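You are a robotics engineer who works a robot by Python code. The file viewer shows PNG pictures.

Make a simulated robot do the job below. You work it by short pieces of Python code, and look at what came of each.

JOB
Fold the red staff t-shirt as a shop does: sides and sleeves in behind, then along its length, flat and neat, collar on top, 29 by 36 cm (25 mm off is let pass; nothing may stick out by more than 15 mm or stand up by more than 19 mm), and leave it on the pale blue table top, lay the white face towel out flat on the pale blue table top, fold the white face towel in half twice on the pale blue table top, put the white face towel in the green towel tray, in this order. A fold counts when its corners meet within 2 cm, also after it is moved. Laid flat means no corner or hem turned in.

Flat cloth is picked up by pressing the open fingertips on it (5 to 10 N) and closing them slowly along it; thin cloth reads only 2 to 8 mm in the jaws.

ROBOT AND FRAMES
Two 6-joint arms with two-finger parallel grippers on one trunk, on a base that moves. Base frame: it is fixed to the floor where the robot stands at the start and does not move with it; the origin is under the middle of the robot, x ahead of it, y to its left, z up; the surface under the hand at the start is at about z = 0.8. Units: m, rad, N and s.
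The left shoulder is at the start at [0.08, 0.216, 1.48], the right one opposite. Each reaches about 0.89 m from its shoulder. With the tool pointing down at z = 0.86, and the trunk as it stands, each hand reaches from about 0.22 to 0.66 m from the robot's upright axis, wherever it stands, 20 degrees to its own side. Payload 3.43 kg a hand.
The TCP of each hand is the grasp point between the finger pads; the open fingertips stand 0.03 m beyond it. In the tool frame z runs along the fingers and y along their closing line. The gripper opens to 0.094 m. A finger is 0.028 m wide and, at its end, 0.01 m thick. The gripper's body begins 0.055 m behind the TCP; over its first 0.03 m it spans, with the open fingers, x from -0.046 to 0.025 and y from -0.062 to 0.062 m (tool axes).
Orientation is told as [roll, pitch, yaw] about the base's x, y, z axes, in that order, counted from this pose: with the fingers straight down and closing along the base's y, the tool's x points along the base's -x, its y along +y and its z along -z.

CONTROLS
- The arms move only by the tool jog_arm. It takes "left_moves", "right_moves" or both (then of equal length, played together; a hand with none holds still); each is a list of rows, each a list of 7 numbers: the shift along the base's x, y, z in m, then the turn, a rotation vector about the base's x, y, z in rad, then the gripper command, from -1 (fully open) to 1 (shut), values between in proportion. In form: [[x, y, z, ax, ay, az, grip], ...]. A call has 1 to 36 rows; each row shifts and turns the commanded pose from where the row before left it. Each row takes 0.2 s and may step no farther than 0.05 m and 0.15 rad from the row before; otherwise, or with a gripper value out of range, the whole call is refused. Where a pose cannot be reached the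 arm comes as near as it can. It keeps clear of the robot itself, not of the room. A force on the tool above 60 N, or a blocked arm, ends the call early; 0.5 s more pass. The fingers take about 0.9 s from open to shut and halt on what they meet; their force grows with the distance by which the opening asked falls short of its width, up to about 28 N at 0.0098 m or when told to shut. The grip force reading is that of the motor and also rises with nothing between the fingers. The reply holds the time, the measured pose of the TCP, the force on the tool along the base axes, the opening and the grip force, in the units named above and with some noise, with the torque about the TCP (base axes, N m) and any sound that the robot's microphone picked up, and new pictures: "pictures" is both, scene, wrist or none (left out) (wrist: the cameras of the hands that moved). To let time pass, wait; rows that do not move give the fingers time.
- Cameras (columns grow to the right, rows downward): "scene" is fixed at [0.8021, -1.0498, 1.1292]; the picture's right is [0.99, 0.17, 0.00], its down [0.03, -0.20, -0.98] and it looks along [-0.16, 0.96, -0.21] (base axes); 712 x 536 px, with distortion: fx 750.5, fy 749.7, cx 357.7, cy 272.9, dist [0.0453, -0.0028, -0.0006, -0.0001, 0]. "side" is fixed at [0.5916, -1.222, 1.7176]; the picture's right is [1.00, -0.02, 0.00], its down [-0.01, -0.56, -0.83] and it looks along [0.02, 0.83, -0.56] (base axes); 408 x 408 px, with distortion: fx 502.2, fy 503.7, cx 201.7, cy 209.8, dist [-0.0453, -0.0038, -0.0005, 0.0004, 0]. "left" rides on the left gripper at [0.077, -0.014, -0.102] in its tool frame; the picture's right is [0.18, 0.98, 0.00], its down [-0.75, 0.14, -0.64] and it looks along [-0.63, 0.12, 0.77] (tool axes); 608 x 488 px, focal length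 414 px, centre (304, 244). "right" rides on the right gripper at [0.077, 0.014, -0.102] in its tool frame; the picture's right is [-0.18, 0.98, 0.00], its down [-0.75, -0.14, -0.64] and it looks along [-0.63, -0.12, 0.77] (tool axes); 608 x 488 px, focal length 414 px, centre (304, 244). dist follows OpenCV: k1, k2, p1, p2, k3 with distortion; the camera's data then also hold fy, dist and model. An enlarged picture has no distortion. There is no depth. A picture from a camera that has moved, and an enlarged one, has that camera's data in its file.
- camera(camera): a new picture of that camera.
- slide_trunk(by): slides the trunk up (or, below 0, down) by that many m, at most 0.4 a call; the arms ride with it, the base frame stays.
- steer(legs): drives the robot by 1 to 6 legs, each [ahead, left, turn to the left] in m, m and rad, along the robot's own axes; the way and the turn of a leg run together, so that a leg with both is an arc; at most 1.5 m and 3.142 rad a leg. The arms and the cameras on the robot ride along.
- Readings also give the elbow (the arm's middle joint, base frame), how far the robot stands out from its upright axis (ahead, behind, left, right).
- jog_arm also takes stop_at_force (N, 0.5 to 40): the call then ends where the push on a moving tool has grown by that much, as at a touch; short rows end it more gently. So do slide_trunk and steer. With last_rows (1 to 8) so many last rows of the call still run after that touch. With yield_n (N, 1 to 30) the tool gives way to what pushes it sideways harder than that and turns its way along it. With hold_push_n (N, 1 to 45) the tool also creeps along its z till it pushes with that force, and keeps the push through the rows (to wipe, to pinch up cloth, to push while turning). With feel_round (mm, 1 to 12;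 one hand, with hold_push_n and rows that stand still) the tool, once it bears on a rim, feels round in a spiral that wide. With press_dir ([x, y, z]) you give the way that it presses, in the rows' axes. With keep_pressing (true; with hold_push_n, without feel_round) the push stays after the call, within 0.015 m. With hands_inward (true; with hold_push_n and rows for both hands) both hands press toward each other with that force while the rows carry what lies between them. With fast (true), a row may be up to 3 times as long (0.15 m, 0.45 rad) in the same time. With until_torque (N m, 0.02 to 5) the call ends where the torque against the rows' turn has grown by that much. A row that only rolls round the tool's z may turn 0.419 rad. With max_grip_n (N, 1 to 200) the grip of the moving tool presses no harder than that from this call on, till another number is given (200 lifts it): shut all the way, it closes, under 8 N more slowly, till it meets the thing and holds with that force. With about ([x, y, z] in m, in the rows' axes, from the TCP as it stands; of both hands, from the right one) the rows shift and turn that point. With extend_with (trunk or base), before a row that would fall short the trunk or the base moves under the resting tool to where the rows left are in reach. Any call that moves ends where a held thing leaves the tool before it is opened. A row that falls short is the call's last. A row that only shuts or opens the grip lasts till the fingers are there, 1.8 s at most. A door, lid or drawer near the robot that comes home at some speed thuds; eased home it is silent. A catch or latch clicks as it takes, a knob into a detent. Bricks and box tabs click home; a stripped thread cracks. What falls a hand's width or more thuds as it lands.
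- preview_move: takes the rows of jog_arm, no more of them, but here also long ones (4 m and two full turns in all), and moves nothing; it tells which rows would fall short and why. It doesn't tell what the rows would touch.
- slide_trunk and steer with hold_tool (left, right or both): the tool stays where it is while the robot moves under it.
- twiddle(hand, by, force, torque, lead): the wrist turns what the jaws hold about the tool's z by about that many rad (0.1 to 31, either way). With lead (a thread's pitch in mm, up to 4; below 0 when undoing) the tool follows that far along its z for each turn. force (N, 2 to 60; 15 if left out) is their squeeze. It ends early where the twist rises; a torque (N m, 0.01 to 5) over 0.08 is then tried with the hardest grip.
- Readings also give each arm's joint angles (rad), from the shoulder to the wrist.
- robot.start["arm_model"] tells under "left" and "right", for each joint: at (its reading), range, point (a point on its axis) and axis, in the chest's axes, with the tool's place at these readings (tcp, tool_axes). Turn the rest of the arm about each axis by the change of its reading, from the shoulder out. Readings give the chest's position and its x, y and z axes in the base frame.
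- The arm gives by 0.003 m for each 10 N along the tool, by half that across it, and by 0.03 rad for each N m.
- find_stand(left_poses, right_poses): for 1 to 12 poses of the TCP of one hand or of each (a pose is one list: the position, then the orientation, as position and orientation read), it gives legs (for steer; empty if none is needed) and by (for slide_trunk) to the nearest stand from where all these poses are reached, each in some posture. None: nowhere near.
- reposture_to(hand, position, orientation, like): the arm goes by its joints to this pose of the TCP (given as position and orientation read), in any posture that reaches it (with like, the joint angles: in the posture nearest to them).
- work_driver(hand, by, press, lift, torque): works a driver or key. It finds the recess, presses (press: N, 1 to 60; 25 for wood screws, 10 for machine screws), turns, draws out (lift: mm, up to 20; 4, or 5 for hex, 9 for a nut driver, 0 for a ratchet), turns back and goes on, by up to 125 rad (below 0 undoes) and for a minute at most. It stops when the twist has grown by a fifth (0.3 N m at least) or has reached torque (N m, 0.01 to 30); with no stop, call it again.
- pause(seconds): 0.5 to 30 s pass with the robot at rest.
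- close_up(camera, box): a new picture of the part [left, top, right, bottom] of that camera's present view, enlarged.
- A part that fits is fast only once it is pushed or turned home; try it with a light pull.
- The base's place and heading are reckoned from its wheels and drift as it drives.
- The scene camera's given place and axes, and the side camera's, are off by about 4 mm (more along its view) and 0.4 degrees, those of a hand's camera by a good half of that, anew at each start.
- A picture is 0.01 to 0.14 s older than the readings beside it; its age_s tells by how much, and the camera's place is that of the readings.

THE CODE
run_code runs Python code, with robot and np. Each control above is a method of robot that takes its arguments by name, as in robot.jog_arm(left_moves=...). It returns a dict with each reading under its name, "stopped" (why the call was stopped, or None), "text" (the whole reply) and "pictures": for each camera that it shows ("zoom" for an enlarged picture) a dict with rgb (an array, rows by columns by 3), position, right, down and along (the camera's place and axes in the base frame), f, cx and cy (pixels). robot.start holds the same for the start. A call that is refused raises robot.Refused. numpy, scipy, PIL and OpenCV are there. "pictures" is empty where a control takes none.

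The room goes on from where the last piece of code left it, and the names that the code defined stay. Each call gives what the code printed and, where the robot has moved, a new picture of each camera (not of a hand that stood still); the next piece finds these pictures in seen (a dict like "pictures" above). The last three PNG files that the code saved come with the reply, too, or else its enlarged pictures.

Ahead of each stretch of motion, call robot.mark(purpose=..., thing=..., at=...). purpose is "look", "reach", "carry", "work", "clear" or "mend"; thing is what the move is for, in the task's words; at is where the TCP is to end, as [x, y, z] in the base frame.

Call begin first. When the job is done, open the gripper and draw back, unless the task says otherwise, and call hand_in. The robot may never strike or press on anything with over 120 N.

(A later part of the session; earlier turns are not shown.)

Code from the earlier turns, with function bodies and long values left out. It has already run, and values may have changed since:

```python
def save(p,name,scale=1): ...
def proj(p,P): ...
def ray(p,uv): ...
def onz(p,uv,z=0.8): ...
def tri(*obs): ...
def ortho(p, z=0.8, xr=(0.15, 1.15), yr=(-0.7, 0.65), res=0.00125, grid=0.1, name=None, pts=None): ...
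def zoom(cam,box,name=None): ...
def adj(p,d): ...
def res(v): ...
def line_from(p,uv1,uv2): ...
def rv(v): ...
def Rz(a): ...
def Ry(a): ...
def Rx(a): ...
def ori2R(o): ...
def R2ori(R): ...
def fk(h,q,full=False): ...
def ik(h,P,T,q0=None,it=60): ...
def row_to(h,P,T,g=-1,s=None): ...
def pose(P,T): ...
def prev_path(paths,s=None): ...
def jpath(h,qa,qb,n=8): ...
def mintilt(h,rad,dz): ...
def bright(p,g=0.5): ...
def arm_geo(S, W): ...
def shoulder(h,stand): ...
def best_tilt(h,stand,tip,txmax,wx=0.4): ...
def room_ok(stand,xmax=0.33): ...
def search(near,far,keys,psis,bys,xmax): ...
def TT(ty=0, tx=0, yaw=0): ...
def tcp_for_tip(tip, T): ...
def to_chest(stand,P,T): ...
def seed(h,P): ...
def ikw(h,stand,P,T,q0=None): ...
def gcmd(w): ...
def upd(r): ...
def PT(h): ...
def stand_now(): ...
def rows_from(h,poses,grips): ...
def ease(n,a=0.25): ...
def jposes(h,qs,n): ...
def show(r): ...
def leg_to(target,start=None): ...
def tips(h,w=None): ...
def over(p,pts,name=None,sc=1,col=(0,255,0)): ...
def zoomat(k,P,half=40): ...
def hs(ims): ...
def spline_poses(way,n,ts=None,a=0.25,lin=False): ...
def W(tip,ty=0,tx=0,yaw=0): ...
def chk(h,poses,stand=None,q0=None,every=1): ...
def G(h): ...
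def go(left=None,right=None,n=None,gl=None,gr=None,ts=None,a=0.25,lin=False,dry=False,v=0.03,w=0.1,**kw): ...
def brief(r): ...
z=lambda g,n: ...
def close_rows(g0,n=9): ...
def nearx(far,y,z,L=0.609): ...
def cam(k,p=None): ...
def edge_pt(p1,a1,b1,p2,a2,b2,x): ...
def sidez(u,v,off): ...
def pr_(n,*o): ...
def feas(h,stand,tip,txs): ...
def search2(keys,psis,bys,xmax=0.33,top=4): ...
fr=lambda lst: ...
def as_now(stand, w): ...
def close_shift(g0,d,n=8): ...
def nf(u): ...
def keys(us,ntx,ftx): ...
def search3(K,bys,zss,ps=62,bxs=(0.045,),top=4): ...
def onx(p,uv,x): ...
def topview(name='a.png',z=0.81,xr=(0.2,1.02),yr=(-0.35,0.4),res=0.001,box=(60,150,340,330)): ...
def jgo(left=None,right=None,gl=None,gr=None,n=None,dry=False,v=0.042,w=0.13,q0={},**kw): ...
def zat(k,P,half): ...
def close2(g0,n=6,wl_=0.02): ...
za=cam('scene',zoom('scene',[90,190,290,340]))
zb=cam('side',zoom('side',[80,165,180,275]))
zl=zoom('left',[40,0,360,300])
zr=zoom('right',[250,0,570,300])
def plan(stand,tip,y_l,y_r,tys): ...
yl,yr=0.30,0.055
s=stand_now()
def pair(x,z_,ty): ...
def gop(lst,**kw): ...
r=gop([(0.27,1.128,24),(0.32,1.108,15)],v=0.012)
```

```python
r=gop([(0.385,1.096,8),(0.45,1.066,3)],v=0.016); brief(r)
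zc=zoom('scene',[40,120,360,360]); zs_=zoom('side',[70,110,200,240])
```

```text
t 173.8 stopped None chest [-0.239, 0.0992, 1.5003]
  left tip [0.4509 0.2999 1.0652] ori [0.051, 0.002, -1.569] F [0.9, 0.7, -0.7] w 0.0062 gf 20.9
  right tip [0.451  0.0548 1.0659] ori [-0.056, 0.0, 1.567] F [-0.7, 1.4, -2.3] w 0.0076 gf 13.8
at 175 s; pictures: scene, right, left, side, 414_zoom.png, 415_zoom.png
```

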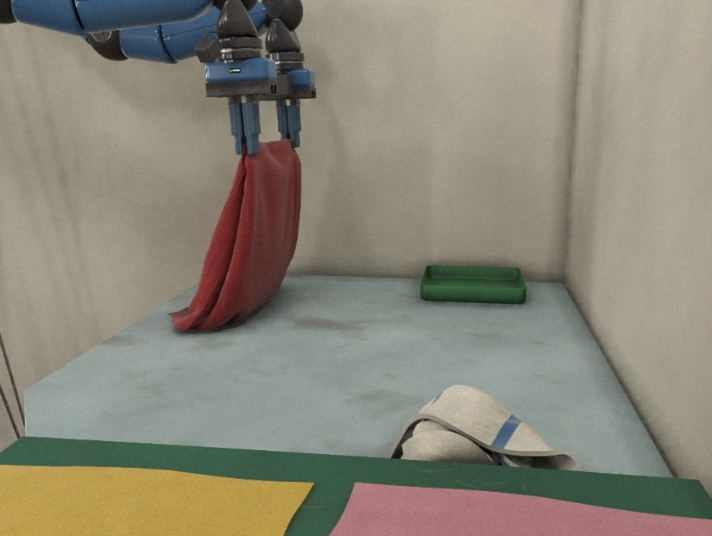

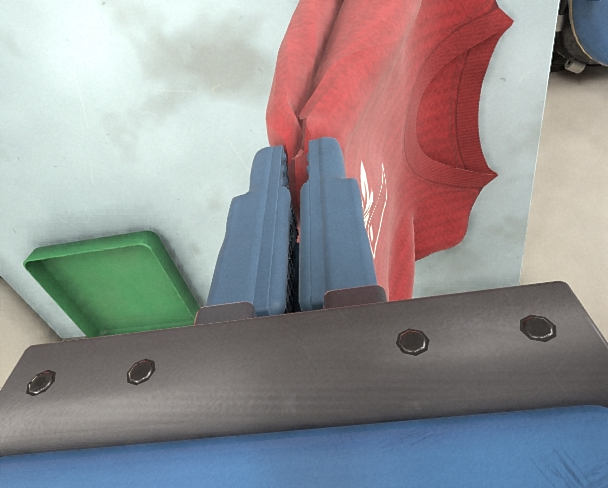

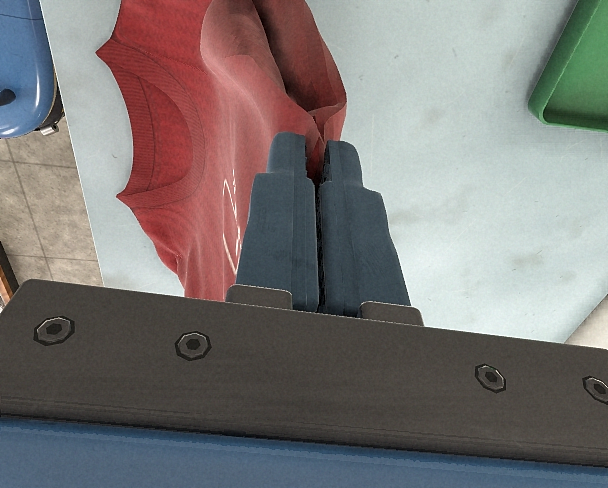

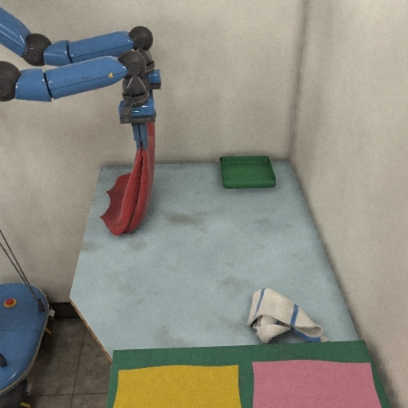

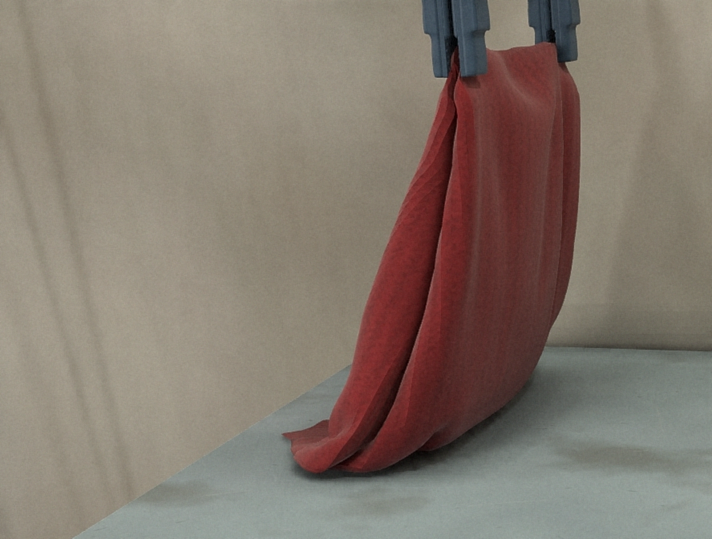

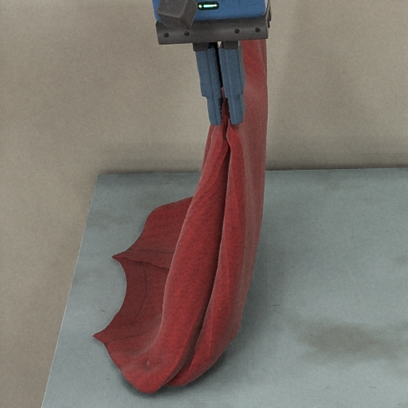

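```python
r=upd(robot.slide_trunk(by=-0.06))
r=upd(robot.steer(legs=[[0.10,0,0]]))
r=upd(robot.slide_trunk(by=-0.09)); brief(r)
print(plan((0.07,0.10,0,1.35),(0.595,0.875),yl,yr,range(-40,70,2)))
r=gop([(0.595,0.875,7)],v=0.014); brief(r)
zc=zoom('scene',[120,220,400,400]); zs_=zoom('side',[85,150,215,260])
```

```text
t 184.5 stopped None chest [-0.1413, 0.0994, 1.3502]
  left tip [0.5487 0.3006 0.9165] ori [0.045, 0.0, -1.569] F [1.7, -0.7, 1.9] w 0.0062 gf 20.5
  right tip [0.5486 0.0554 0.9166] ori [-0.058, 0.0, 1.567] F [-0.3, 2.0, -1.0] w 0.0076 gf 14.2
(2, [[-0.04, 1.73, -1.97], [-0.37, 1.6, -1.93]])
n 6 right hand would fall short: row 5, 6 (row 5: the arm is stretched; short by 0.007 m and 0.0 rad; the last pose is in reach with the trunk moved by -0.05 m; with extend_with the robot looks for a place from which the rows are in reach)
not moved
at 185 s; pictures: scene, right, left, side, 421_zoom.png, 422_zoom.png
```

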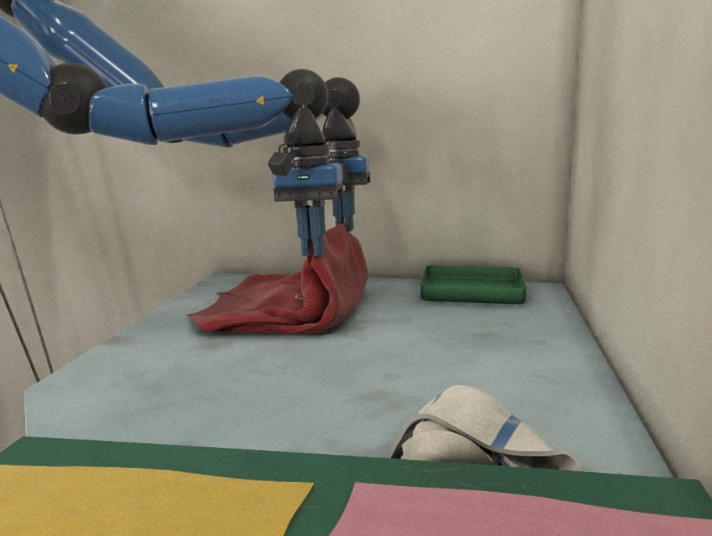

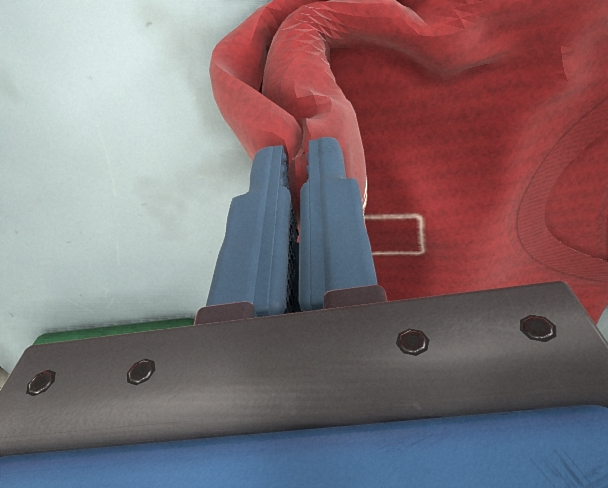

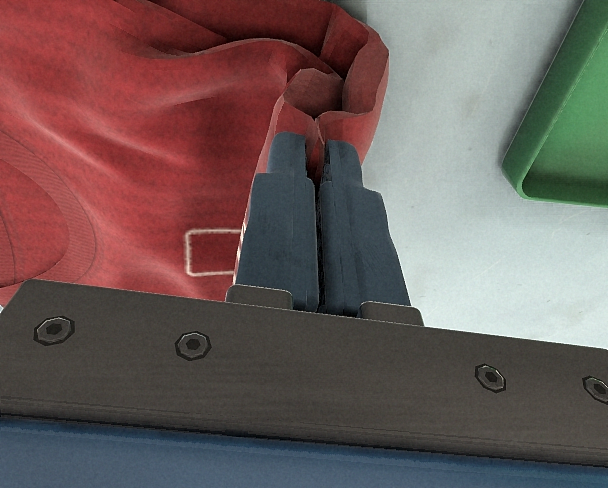

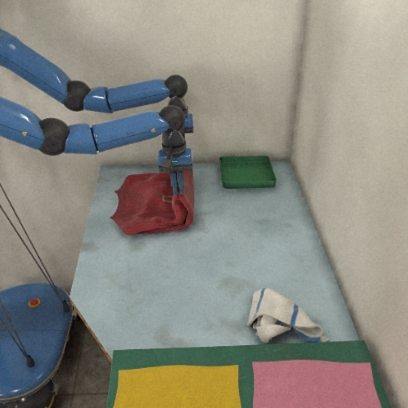

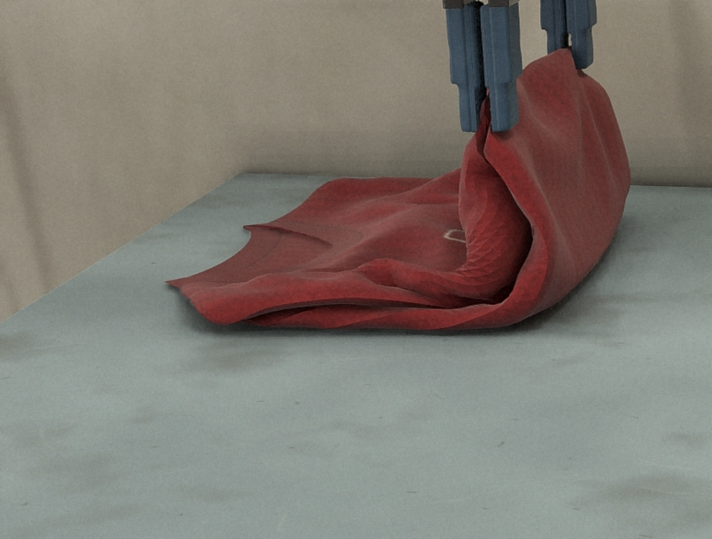

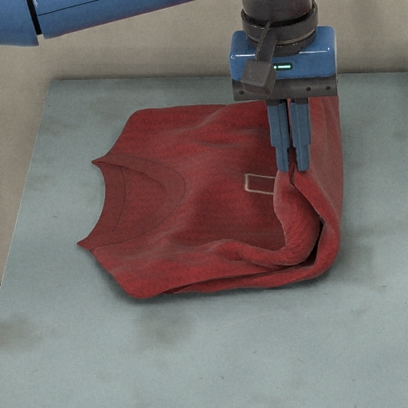

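```python
r=upd(robot.steer(legs=[[0.06,0,0]])); brief(r)
r=gop([(0.615,0.88,5)],v=0.012); brief(r)
if r:
    s=stand_now(); r=upd(robot.steer(legs=[leg_to((0.07,0.10,0.0),s[:3])],hold_tool='both')); brief(r)
zc=zoom('scene',[140,220,420,400]); zs_=zoom('side',[95,150,225,260])
```

```text
t 187.0 stopped None chest [-0.0798, 0.1003, 1.3502]
  left tip [0.6098 0.3013 0.9147] ori [0.044, 0.0, -1.569] F [1.0, -0.4, 0.5] w 0.0062 gf 19.8
  right tip [0.6094 0.056  0.915 ] ori [-0.056, 0.0, 1.567] F [0.8, 1.5, -1.4] w 0.0076 gf 13.9
t 188.1 stopped None chest [-0.0809, 0.1002, 1.3503]
  left tip [0.6141 0.3002 0.8807] ori [0.086, 0.0, -1.569] F [1.3, 0.0, 1.4] w 0.0062 gf 21.1
  right tip [0.6141 0.0549 0.8801] ori [-0.085, -0.005, 1.567] F [1.0, -0.7, -0.8] w 0.0076 gf 14.1
t 192.2 stopped None chest [0.0646, 0.0998, 1.3503]
  left tip [0.609  0.2998 0.8813] ori [0.087, 0.0, -1.573] F [0.4, -0.1, -1.8] w 0.0062 gf 21.0
  right tip [0.6089 0.0544 0.8815] ori [-0.091, 0.004, 1.573] F [2.3, 1.3, -1.6] w 0.0076 gf 14.1
at 194 s; pictures: scene, right, left, side, 428_zoom.png, 429_zoom.png
```

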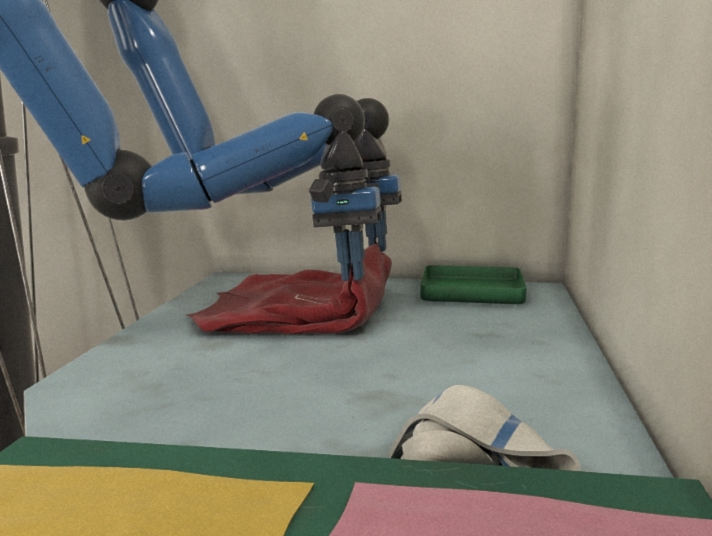

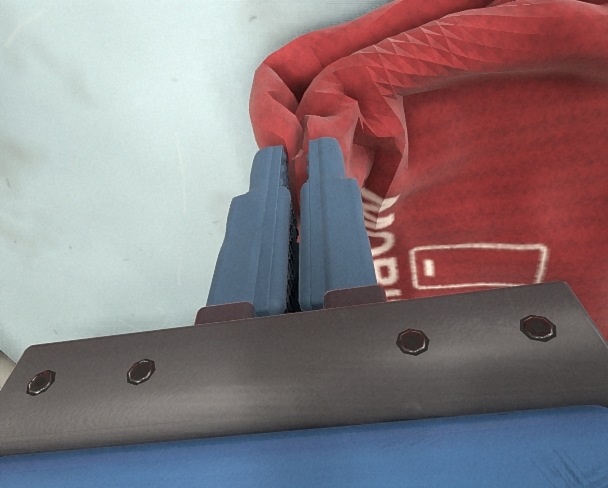

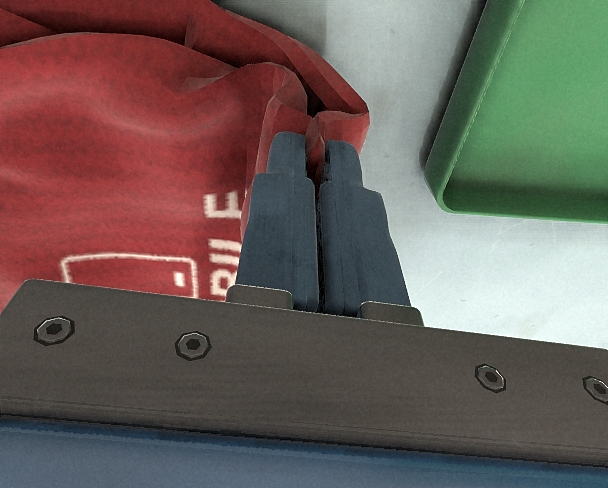

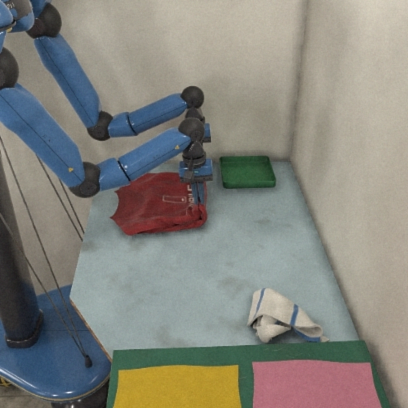

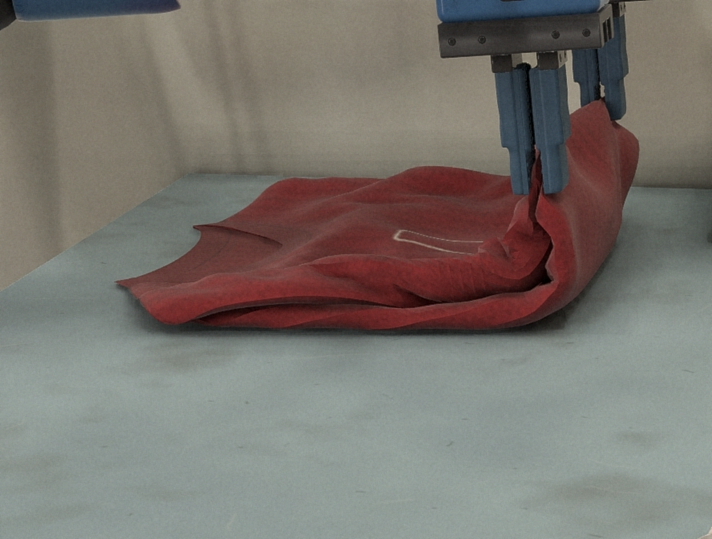

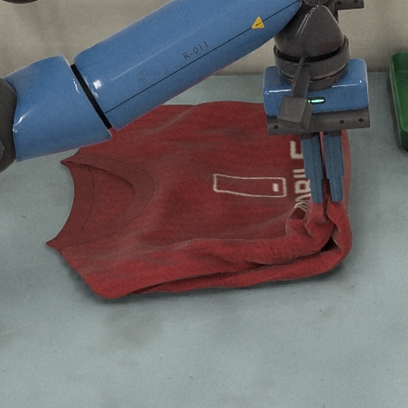

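```python
lst=[(0.634,0.860,-6),(0.650,0.826,-17)]
gop(lst,dry=True,v=0.012)
r=gop(lst,v=0.012); brief(r)
zc=zoom('scene',[160,230,440,400]); zs_=zoom('side',[95,150,225,260])
```

```text
left err 0.0000 J1 -0.03..-0.03 elbow 0.87..1.68 roll -0.00..0.01 wrist -1.95..-1.85 J7 -1.54..-1.54
right err 0.0001 J1 -0.36..-0.29 elbow 0.62..1.56 roll -0.03..0.08 wrist -1.89..-1.72 J7 -1.28..-1.22
n 9 every row is in reach
t 198.9 stopped None chest [0.0653, 0.1001, 1.3503]
  left tip [0.6502 0.3004 0.826 ] ori [-0.297, 0.003, -1.573] F [2.1, 0.3, 2.6] w 0.0062 gf 20.0
  right tip [0.6506 0.055  0.8262] ori [0.297, -0.002, 1.571] F [1.5, 0.7, 0.5] w 0.0073 gf 13.5
at 200 s; pictures: scene, right, left, side, 434_zoom.png, 435_zoom.png
```

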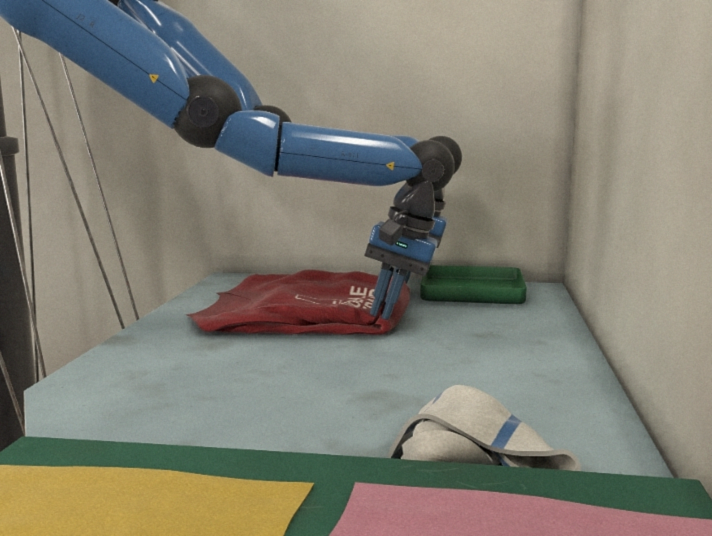

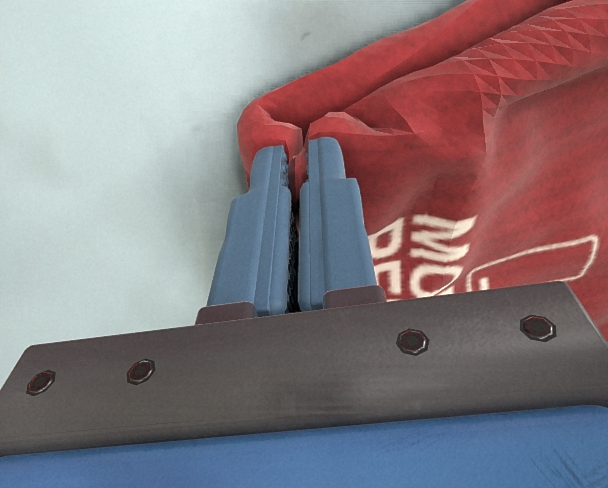

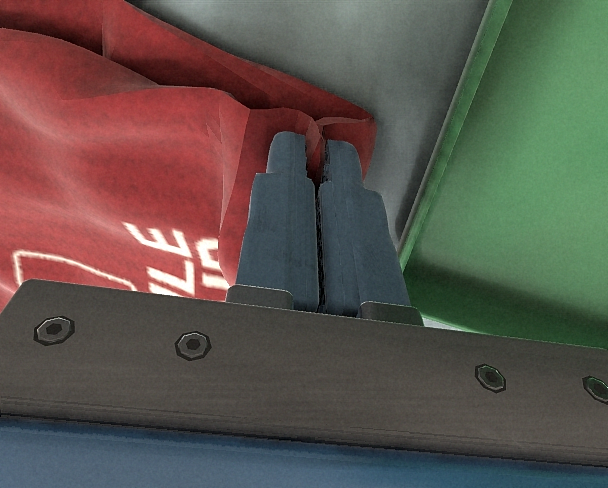

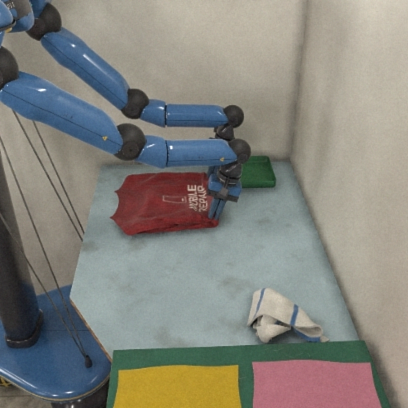

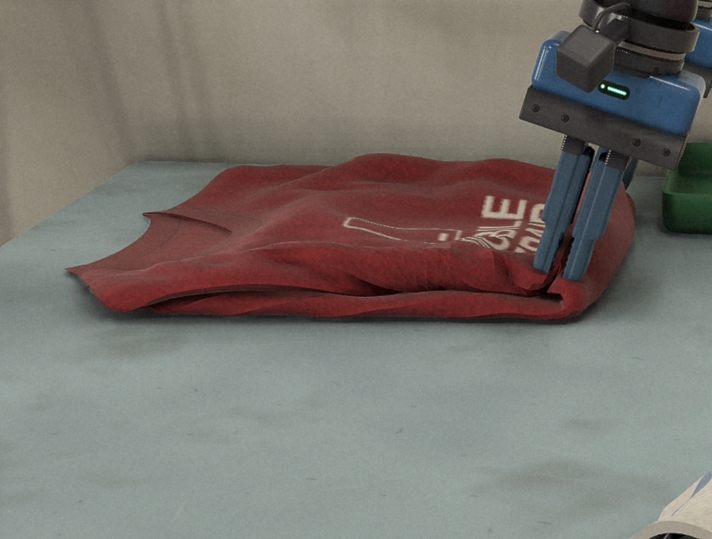

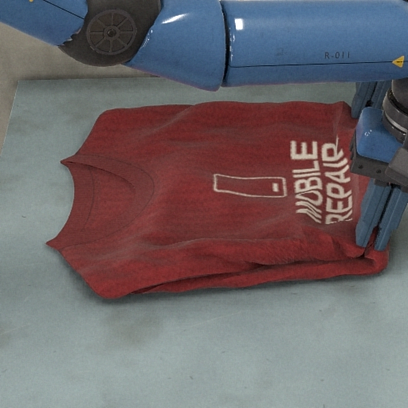

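```python
r=gop([(0.662,0.823,-17)],n=4); brief(r)
robot.mark(purpose='clear',thing='red staff t-shirt',at=[0.66,0.055,0.96])
r=upd(robot.jog_arm(left_moves=z(gcmd(0.02),2),right_moves=z(gcmd(0.02),2))); GR={'left':gcmd(0.02),'right':gcmd(0.02)}
r=gop([(0.675,0.845,-12),(0.655,0.90,0),(0.60,0.95,14)],ts=[0,0.25,0.6,1],v=0.025); brief(r)
zc=zoom('scene',[160,230,440,400]); zs_=zoom('side',[95,150,225,260])
```

```text
t 200.9 stopped None chest [0.0653, 0.1, 1.3503]
  left tip [0.6619 0.2996 0.8229] ori [-0.295, -0.007, -1.573] F [1.0, -1.2, 2.9] w 0.0062 gf 20.1
  right tip [0.6617 0.0556 0.8232] ori [0.295, -0.002, 1.571] F [-1.2, 1.8, -0.1] w 0.0073 gf 12.7
t 204.6 stopped None chest [0.0653, 0.1001, 1.3503]
  left tip [0.5998 0.3001 0.9503] ori [0.246, -0.002, -1.564] F [0.8, 0.0, 0.4] w 0.02 gf 0.1
  right tip [0.6001 0.0546 0.9501] ori [-0.241, 0.003, 1.567] F [1.3, -0.1, -1.1] w 0.0203 gf 0.0
at 205 s; pictures: scene, right, left, side, 442_zoom.png, 443_zoom.png
```

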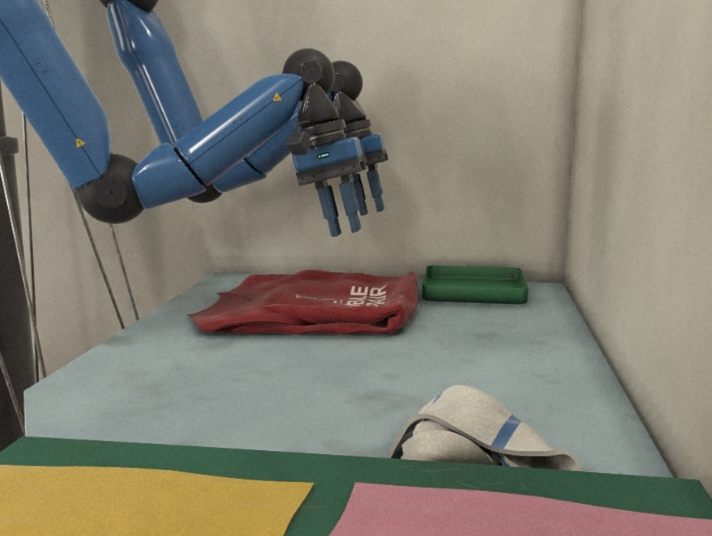

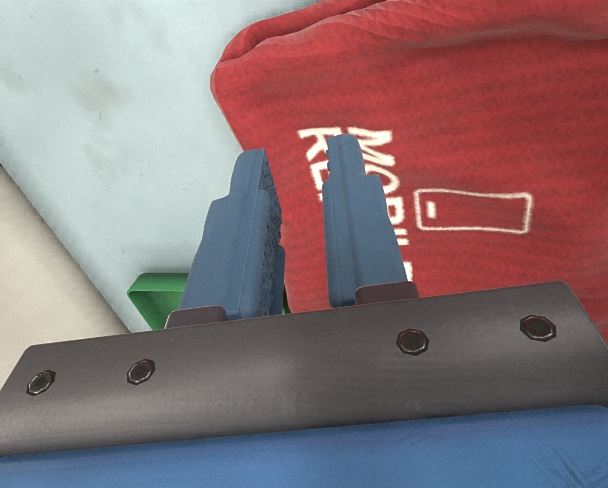

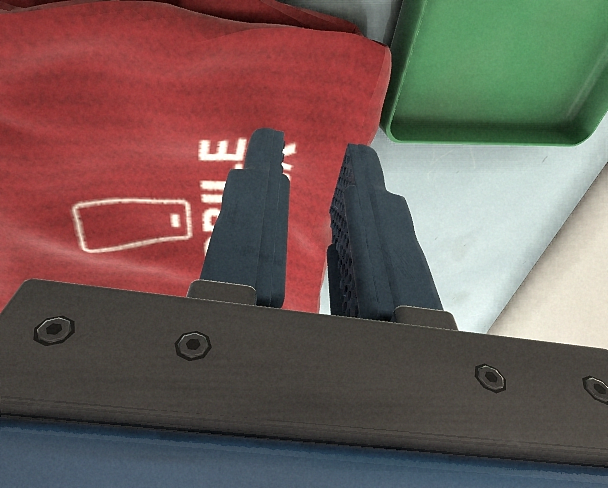

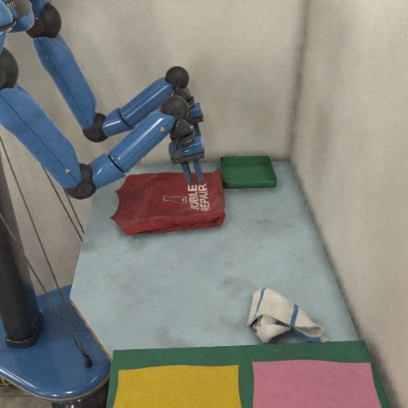

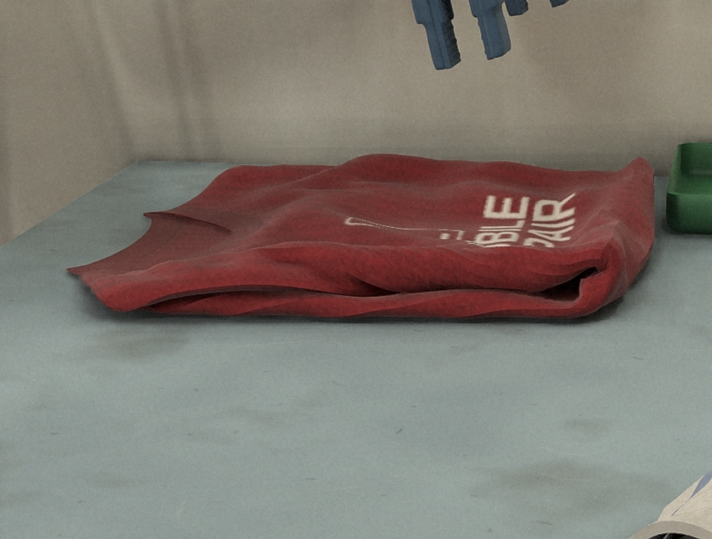

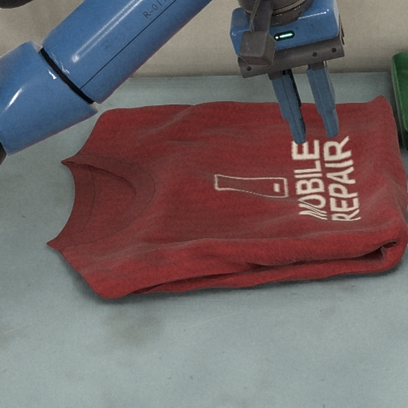

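```python
V6={k:dict(v) for k,v in seen.items()}
# drift from the tray and fingertips
row=[over(zat('scene',(PT('right')[0]+PT('left')[0])/2-[0,0,0.02],50),tips('left')+tips('right')),over(zat('side',(PT('right')[0]+PT('left')[0])/2,34),tips('right')+tips('left'))]
save(hs(row),'c.png')
zS=cam('side',zoom('side',[105,150,235,250])); zC=cam('scene',zoom('scene',[180,250,430,350]))
a=ortho(zS,z=0.825,xr=(0.25,0.75),yr=(-0.05,0.4),res=0.0007,grid=0.05); b=ortho(seen['left'],z=0.825,xr=(0.25,0.75),yr=(-0.05,0.4),res=0.0007,grid=0.05); c=ortho(seen['right'],z=0.825,xr=(0.25,0.75),yr=(-0.05,0.4),res=0.0007,grid=0.05)
save(a,'a.png'); save(hs([b,c]),'b.png')
```

```text
at 205 s; pictures: c.png, a.png, b.png
```

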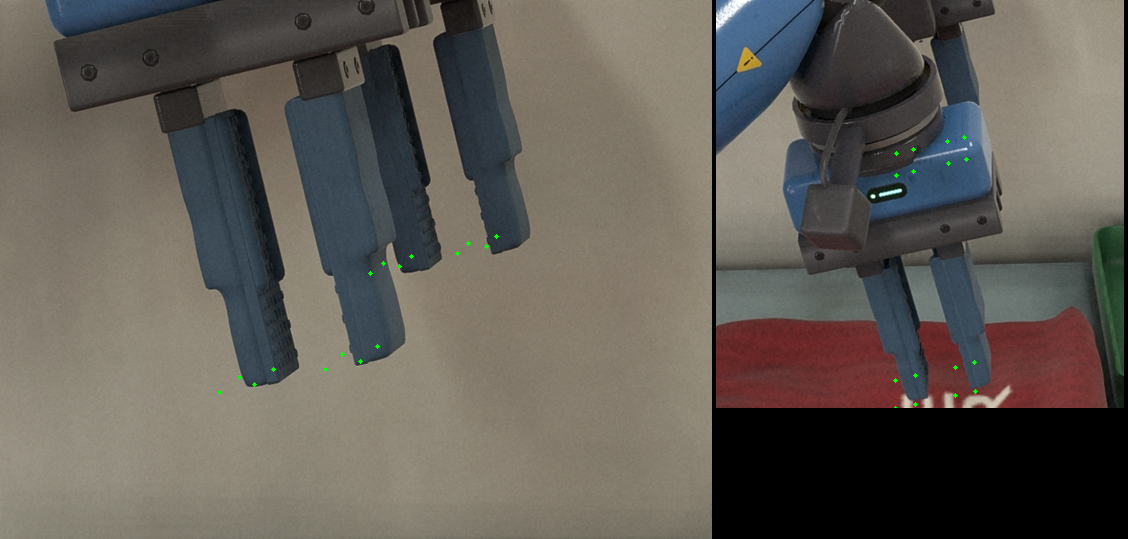

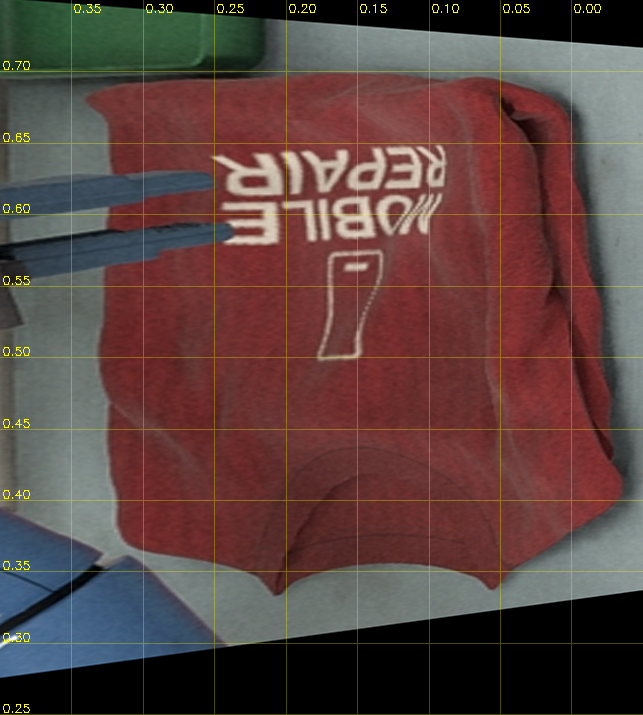

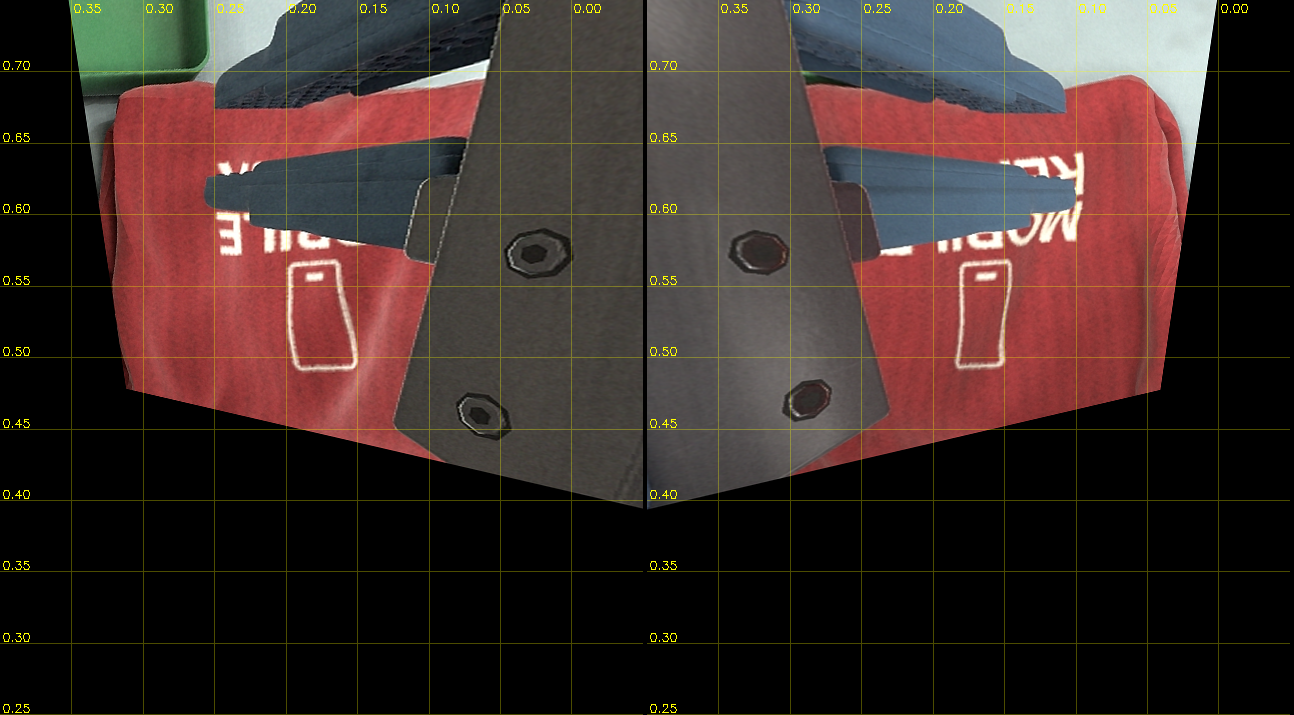

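```python
OFF=np.array([-0.005,0.011,0])
c1=cam('scene',zoom('scene',[180,255,310,345])); c2=cam('scene',zoom('scene',[300,255,430,345]))
s1=cam('side',zoom('side',[105,165,180,240])); s2=cam('side',zoom('side',[160,165,235,240]))
save(hs([bright(c1,.7),bright(c2,.7)]),'a.png'); save(hs([bright(s1,.7),bright(s2,.7)]),'b.png',1.7)
wl_=zoom('left',[0,0,410,200]); wr_=zoom('right',[198,0,608,200]); save(hs([wl_['rgb'],wr_['rgb']]),'c.png')
```

```text
at 205 s; pictures: a.png, b.png, c.png
```

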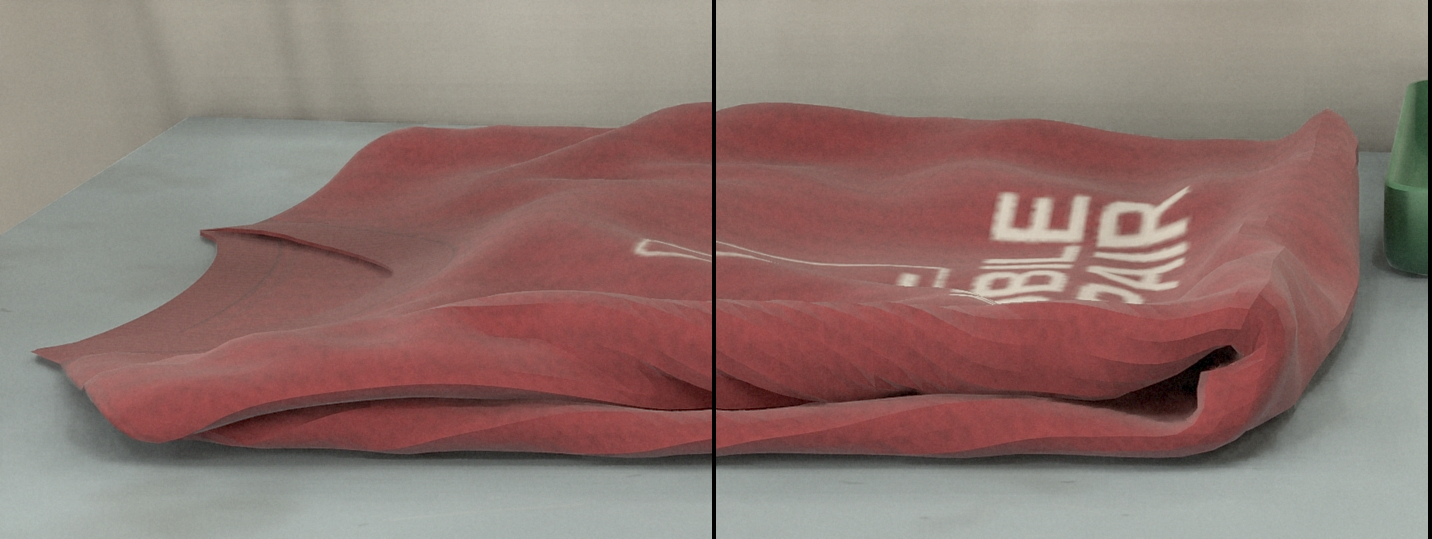

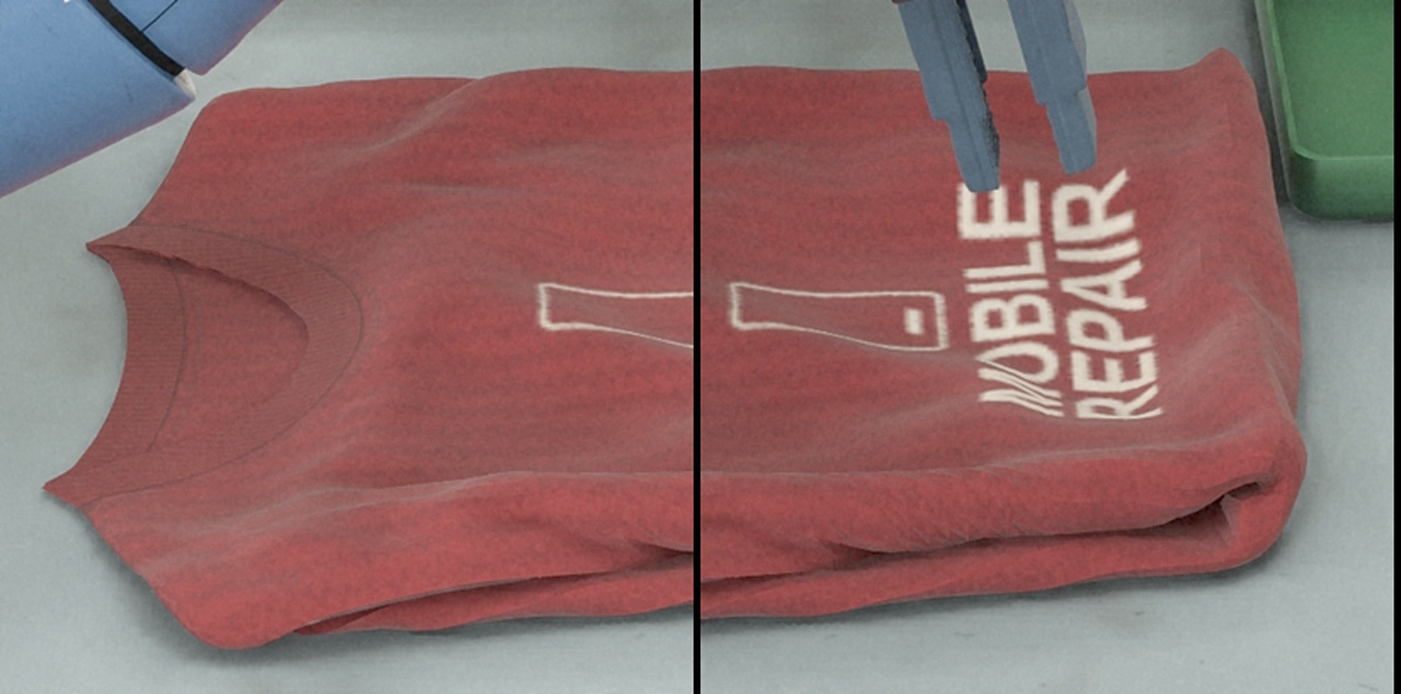

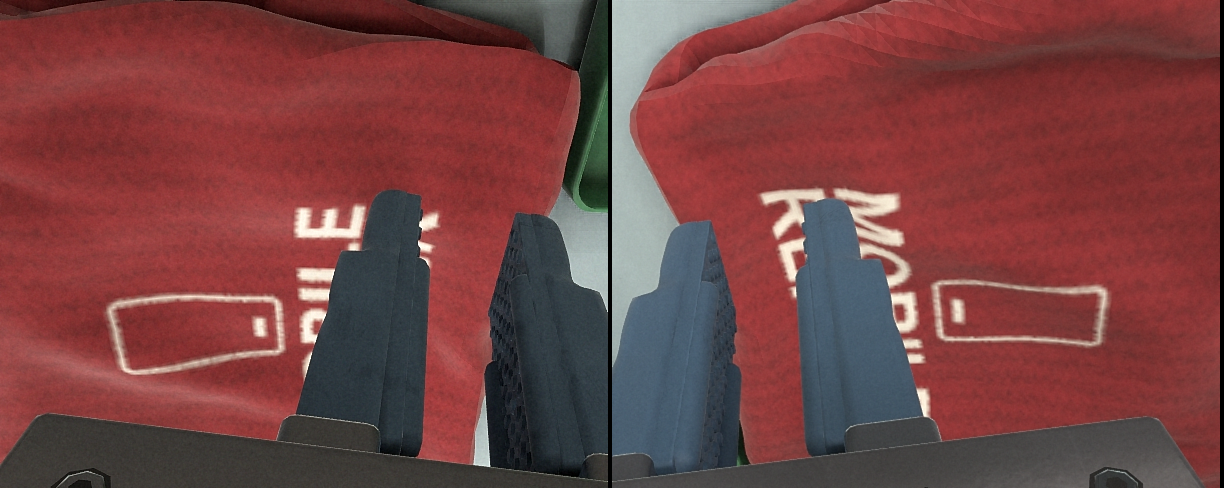

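```python
def C_(u,v): return (c1,(u,v)) if u<714 else (c2,(u-716,v))
def S_(u,v): return (s1,(u/1.7,v/1.7)) if u<697 else (s2,((u-700.4)/1.7,v/1.7))
for n_,c_,s_ in [('neckR',(31,352),(41,488)),('neckL',(200,232),(86,246)),('shR',(160,442),(240,649)),('shL',(415,128),(232,91)),('tabL',(1327,110),(1222,48)),('tabR',(1282,250),(1290,425)),('loopR',(1235,345),(1265,483)),('foldR low',(1200,455),(1235,567)),
  ('logo',(645,241),(541,285)),('logo2',(948,268),(942,294)),('E',(1090,196),(1038,181)),('R',(1190,188),(1127,171)),('collar',(391,272),(306,335)),('bumpL',(745,102),(570,68)),('bumpL2',(1030,119),(930,67)),('crestR',(545,291),(520,472)),('crestR2',(900,303),(880,470)),('botR',(400,453),(420,631)),('botR2',(650,456),(640,614)),('botR3',(1000,457),(1000,590))]:
    pr_(n_,C_(*c_),S_(*s_))
pr_('logo w',(wl_,(110,302)),(wr_,(1100-612,345)));pr_('logo2 w',(wl_,(278,298)),(wr_,(940-612,338))); pr_('logo3 w',(wl_,(128,374)),(wr_,(1107-612,289)))
```

```text
neckR [0.3235 0.0908 0.8014] [0.6 0.3]
neckL [0.3198 0.2473 0.8007] [0.2 0. ]
shR [ 0.4013 -0.0093  0.8066] [0.1 0. ]
shL [0.3691 0.3278 0.8204] [4.4 2.3]
tabL [0.6724 0.3148 0.841 ] [0.7 0.5]
tabR [0.6839 0.0375 0.8594] [9.1 4.3]
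loopR [0.6738 0.0404 0.8328] [1.7 0.9]
foldR low [0.6646 0.0355 0.8025] [0.2 0. ]
logo [0.4905 0.1843 0.8204] [5.2 2.7]
logo2 [0.5663 0.1887 0.8131] [0.9 0.5]
E [0.6019 0.2483 0.8238] [0.3 0.2]
R [0.6346 0.248  0.8278] [0.5 0.3]
collar [0.4085 0.1742 0.8084] [2.7 1.3]
bumpL [0.4908 0.2775 0.8502] [33.4 17.7]
bumpL2 [0.5655 0.3253 0.8303] [11.7  6.1]
crestR [0.493  0.046  0.8379] [7.2 3.5]
crestR2 [0.5596 0.0733 0.8254] [52.6 26.1]
botR [0.4601 0.0112 0.7991] [9.1 4.4]
botR2 [0.5314 0.0139 0.8017] [3.4 1.6]
botR3 [0.5961 0.0498 0.7899] [40.2 19.6]
logo w [0.491  0.1891 0.8188] [0.9 0.8]
logo2 w [0.5657 0.1892 0.8135] [0.2 0.2]
logo3 w [0.4945 0.1511 0.8263] [1.  1.1]
at 205 s; pictures: none, as the robot has not moved
```

```python
robot.mark(purpose='mend',thing='red staff t-shirt',at=[0.355,-0.02,0.843])
wl=[W((0.50,0.262,0.88),6,0,-90),W((0.46,0.25,0.818),0,0,-90)]; wr=[W((0.50,0.08,0.88),6,0,90),W((0.46,0.09,0.818),0,0,90)]
go(wl,wr,dry=True,v=0.025)
r=go(wl,wr,gl=gcmd(0.07),gr=gcmd(0.07),v=0.025); brief(r)
if r:
    r=upd(robot.jog_arm(left_moves=z(GR['left'],5),right_moves=z(GR['right'],5),hold_push_n=5)); brief(r)
```

```text
left err 0.0009 J1 -0.21..-0.05 elbow 1.97..2.08 roll -0.02..0.00 wrist -2.01..-1.90 J7 -1.52..-1.36
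right err 0.0001 J1 -0.58..-0.41 elbow 1.81..1.93 roll -0.10..0.00 wrist -1.99..-1.88 J7 -1.21..-0.99
n 13 every row is in reach
t 207.5 stopped None chest [0.0653, 0.1001, 1.3503]
  left tip [0.4604 0.25   0.8179] ori [0.0, 0.004, -1.569] F [1.9, 0.7, 0.5] w 0.0705 gf 0.1
  right tip [0.4598 0.0905 0.8177] ori [-0.004, 0.002, 1.574] F [2.2, -0.3, 0.9] w 0.0702 gf 0.0
t 208.8 stopped None chest [0.0652, 0.0999, 1.3503]
  left tip [0.4601 0.2498 0.8129] ori [0.0, 0.005, -1.569] F [0.8, -0.2, 1.5] w 0.0705 gf 0.0
  right tip [0.4594 0.0901 0.8121] ori [-0.004, 0.002, 1.574] F [1.5, -0.4, 1.2] w 0.0702 gf 0.0
at 209 s; pictures: scene, right, left, side
```

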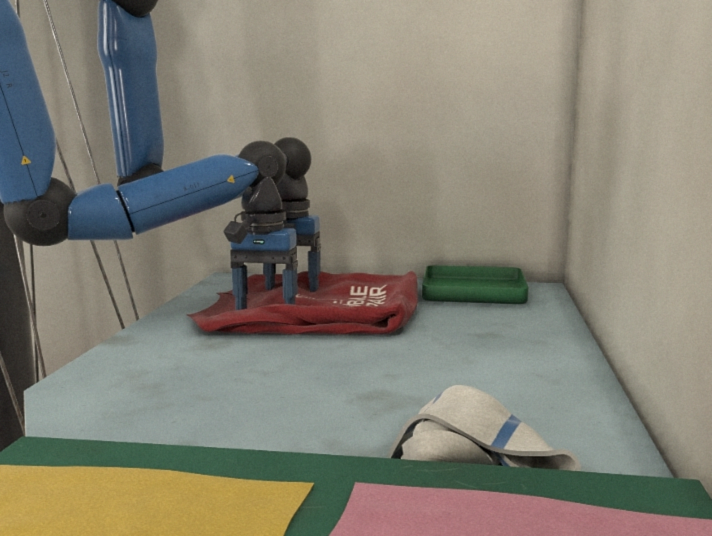

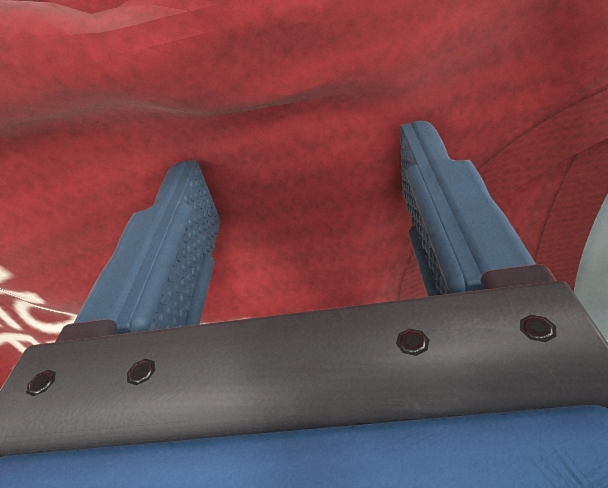

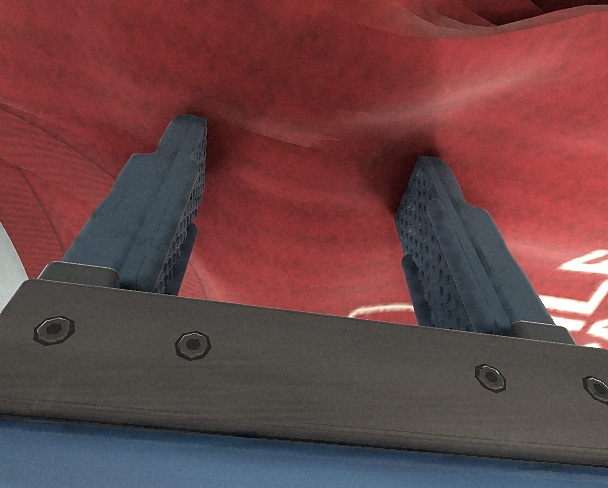

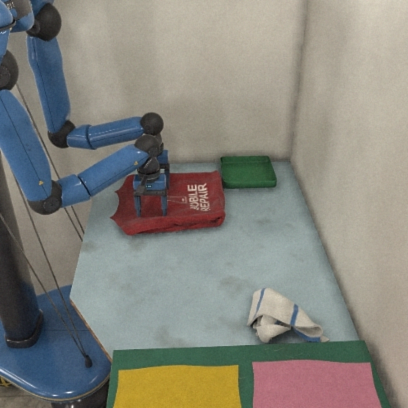

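```python
r=upd(robot.jog_arm(left_moves=z(GR['left'],6),right_moves=z(GR['right'],6),hold_push_n=5,keep_pressing=True)); brief(r)
r=upd(robot.steer(legs=[[-0.115,-0.11,0]])); brief(r)
zc=zoom('scene',[80,250,400,400]); zs_=zoom('side',[70,160,220,280])
```

```text
t 210.4 stopped None chest [0.0649, 0.0998, 1.3503]
  left tip [0.4599 0.2497 0.8097] ori [0.002, 0.005, -1.569] F [0.7, -0.3, 3.7] w 0.0705 gf 0.1
  right tip [0.4601 0.0902 0.8081] ori [-0.005, 0.002, 1.573] F [1.3, 0.4, 1.9] w 0.0702 gf 0.1
t 211.9 stopped None chest [-0.0554, -0.0153, 1.3502]
  left tip [0.3407 0.1369 0.8109] ori [0.004, 0.005, -1.567] F [1.4, -0.7, 0.8] w 0.0697 gf 0.1
  right tip [ 0.3412 -0.023   0.8083] ori [-0.009, -0.002, 1.574] F [2.3, 1.2, -0.7] w 0.0702 gf 0.5
at 213 s; pictures: scene, right, left, side, 462_zoom.png, 463_zoom.png
```

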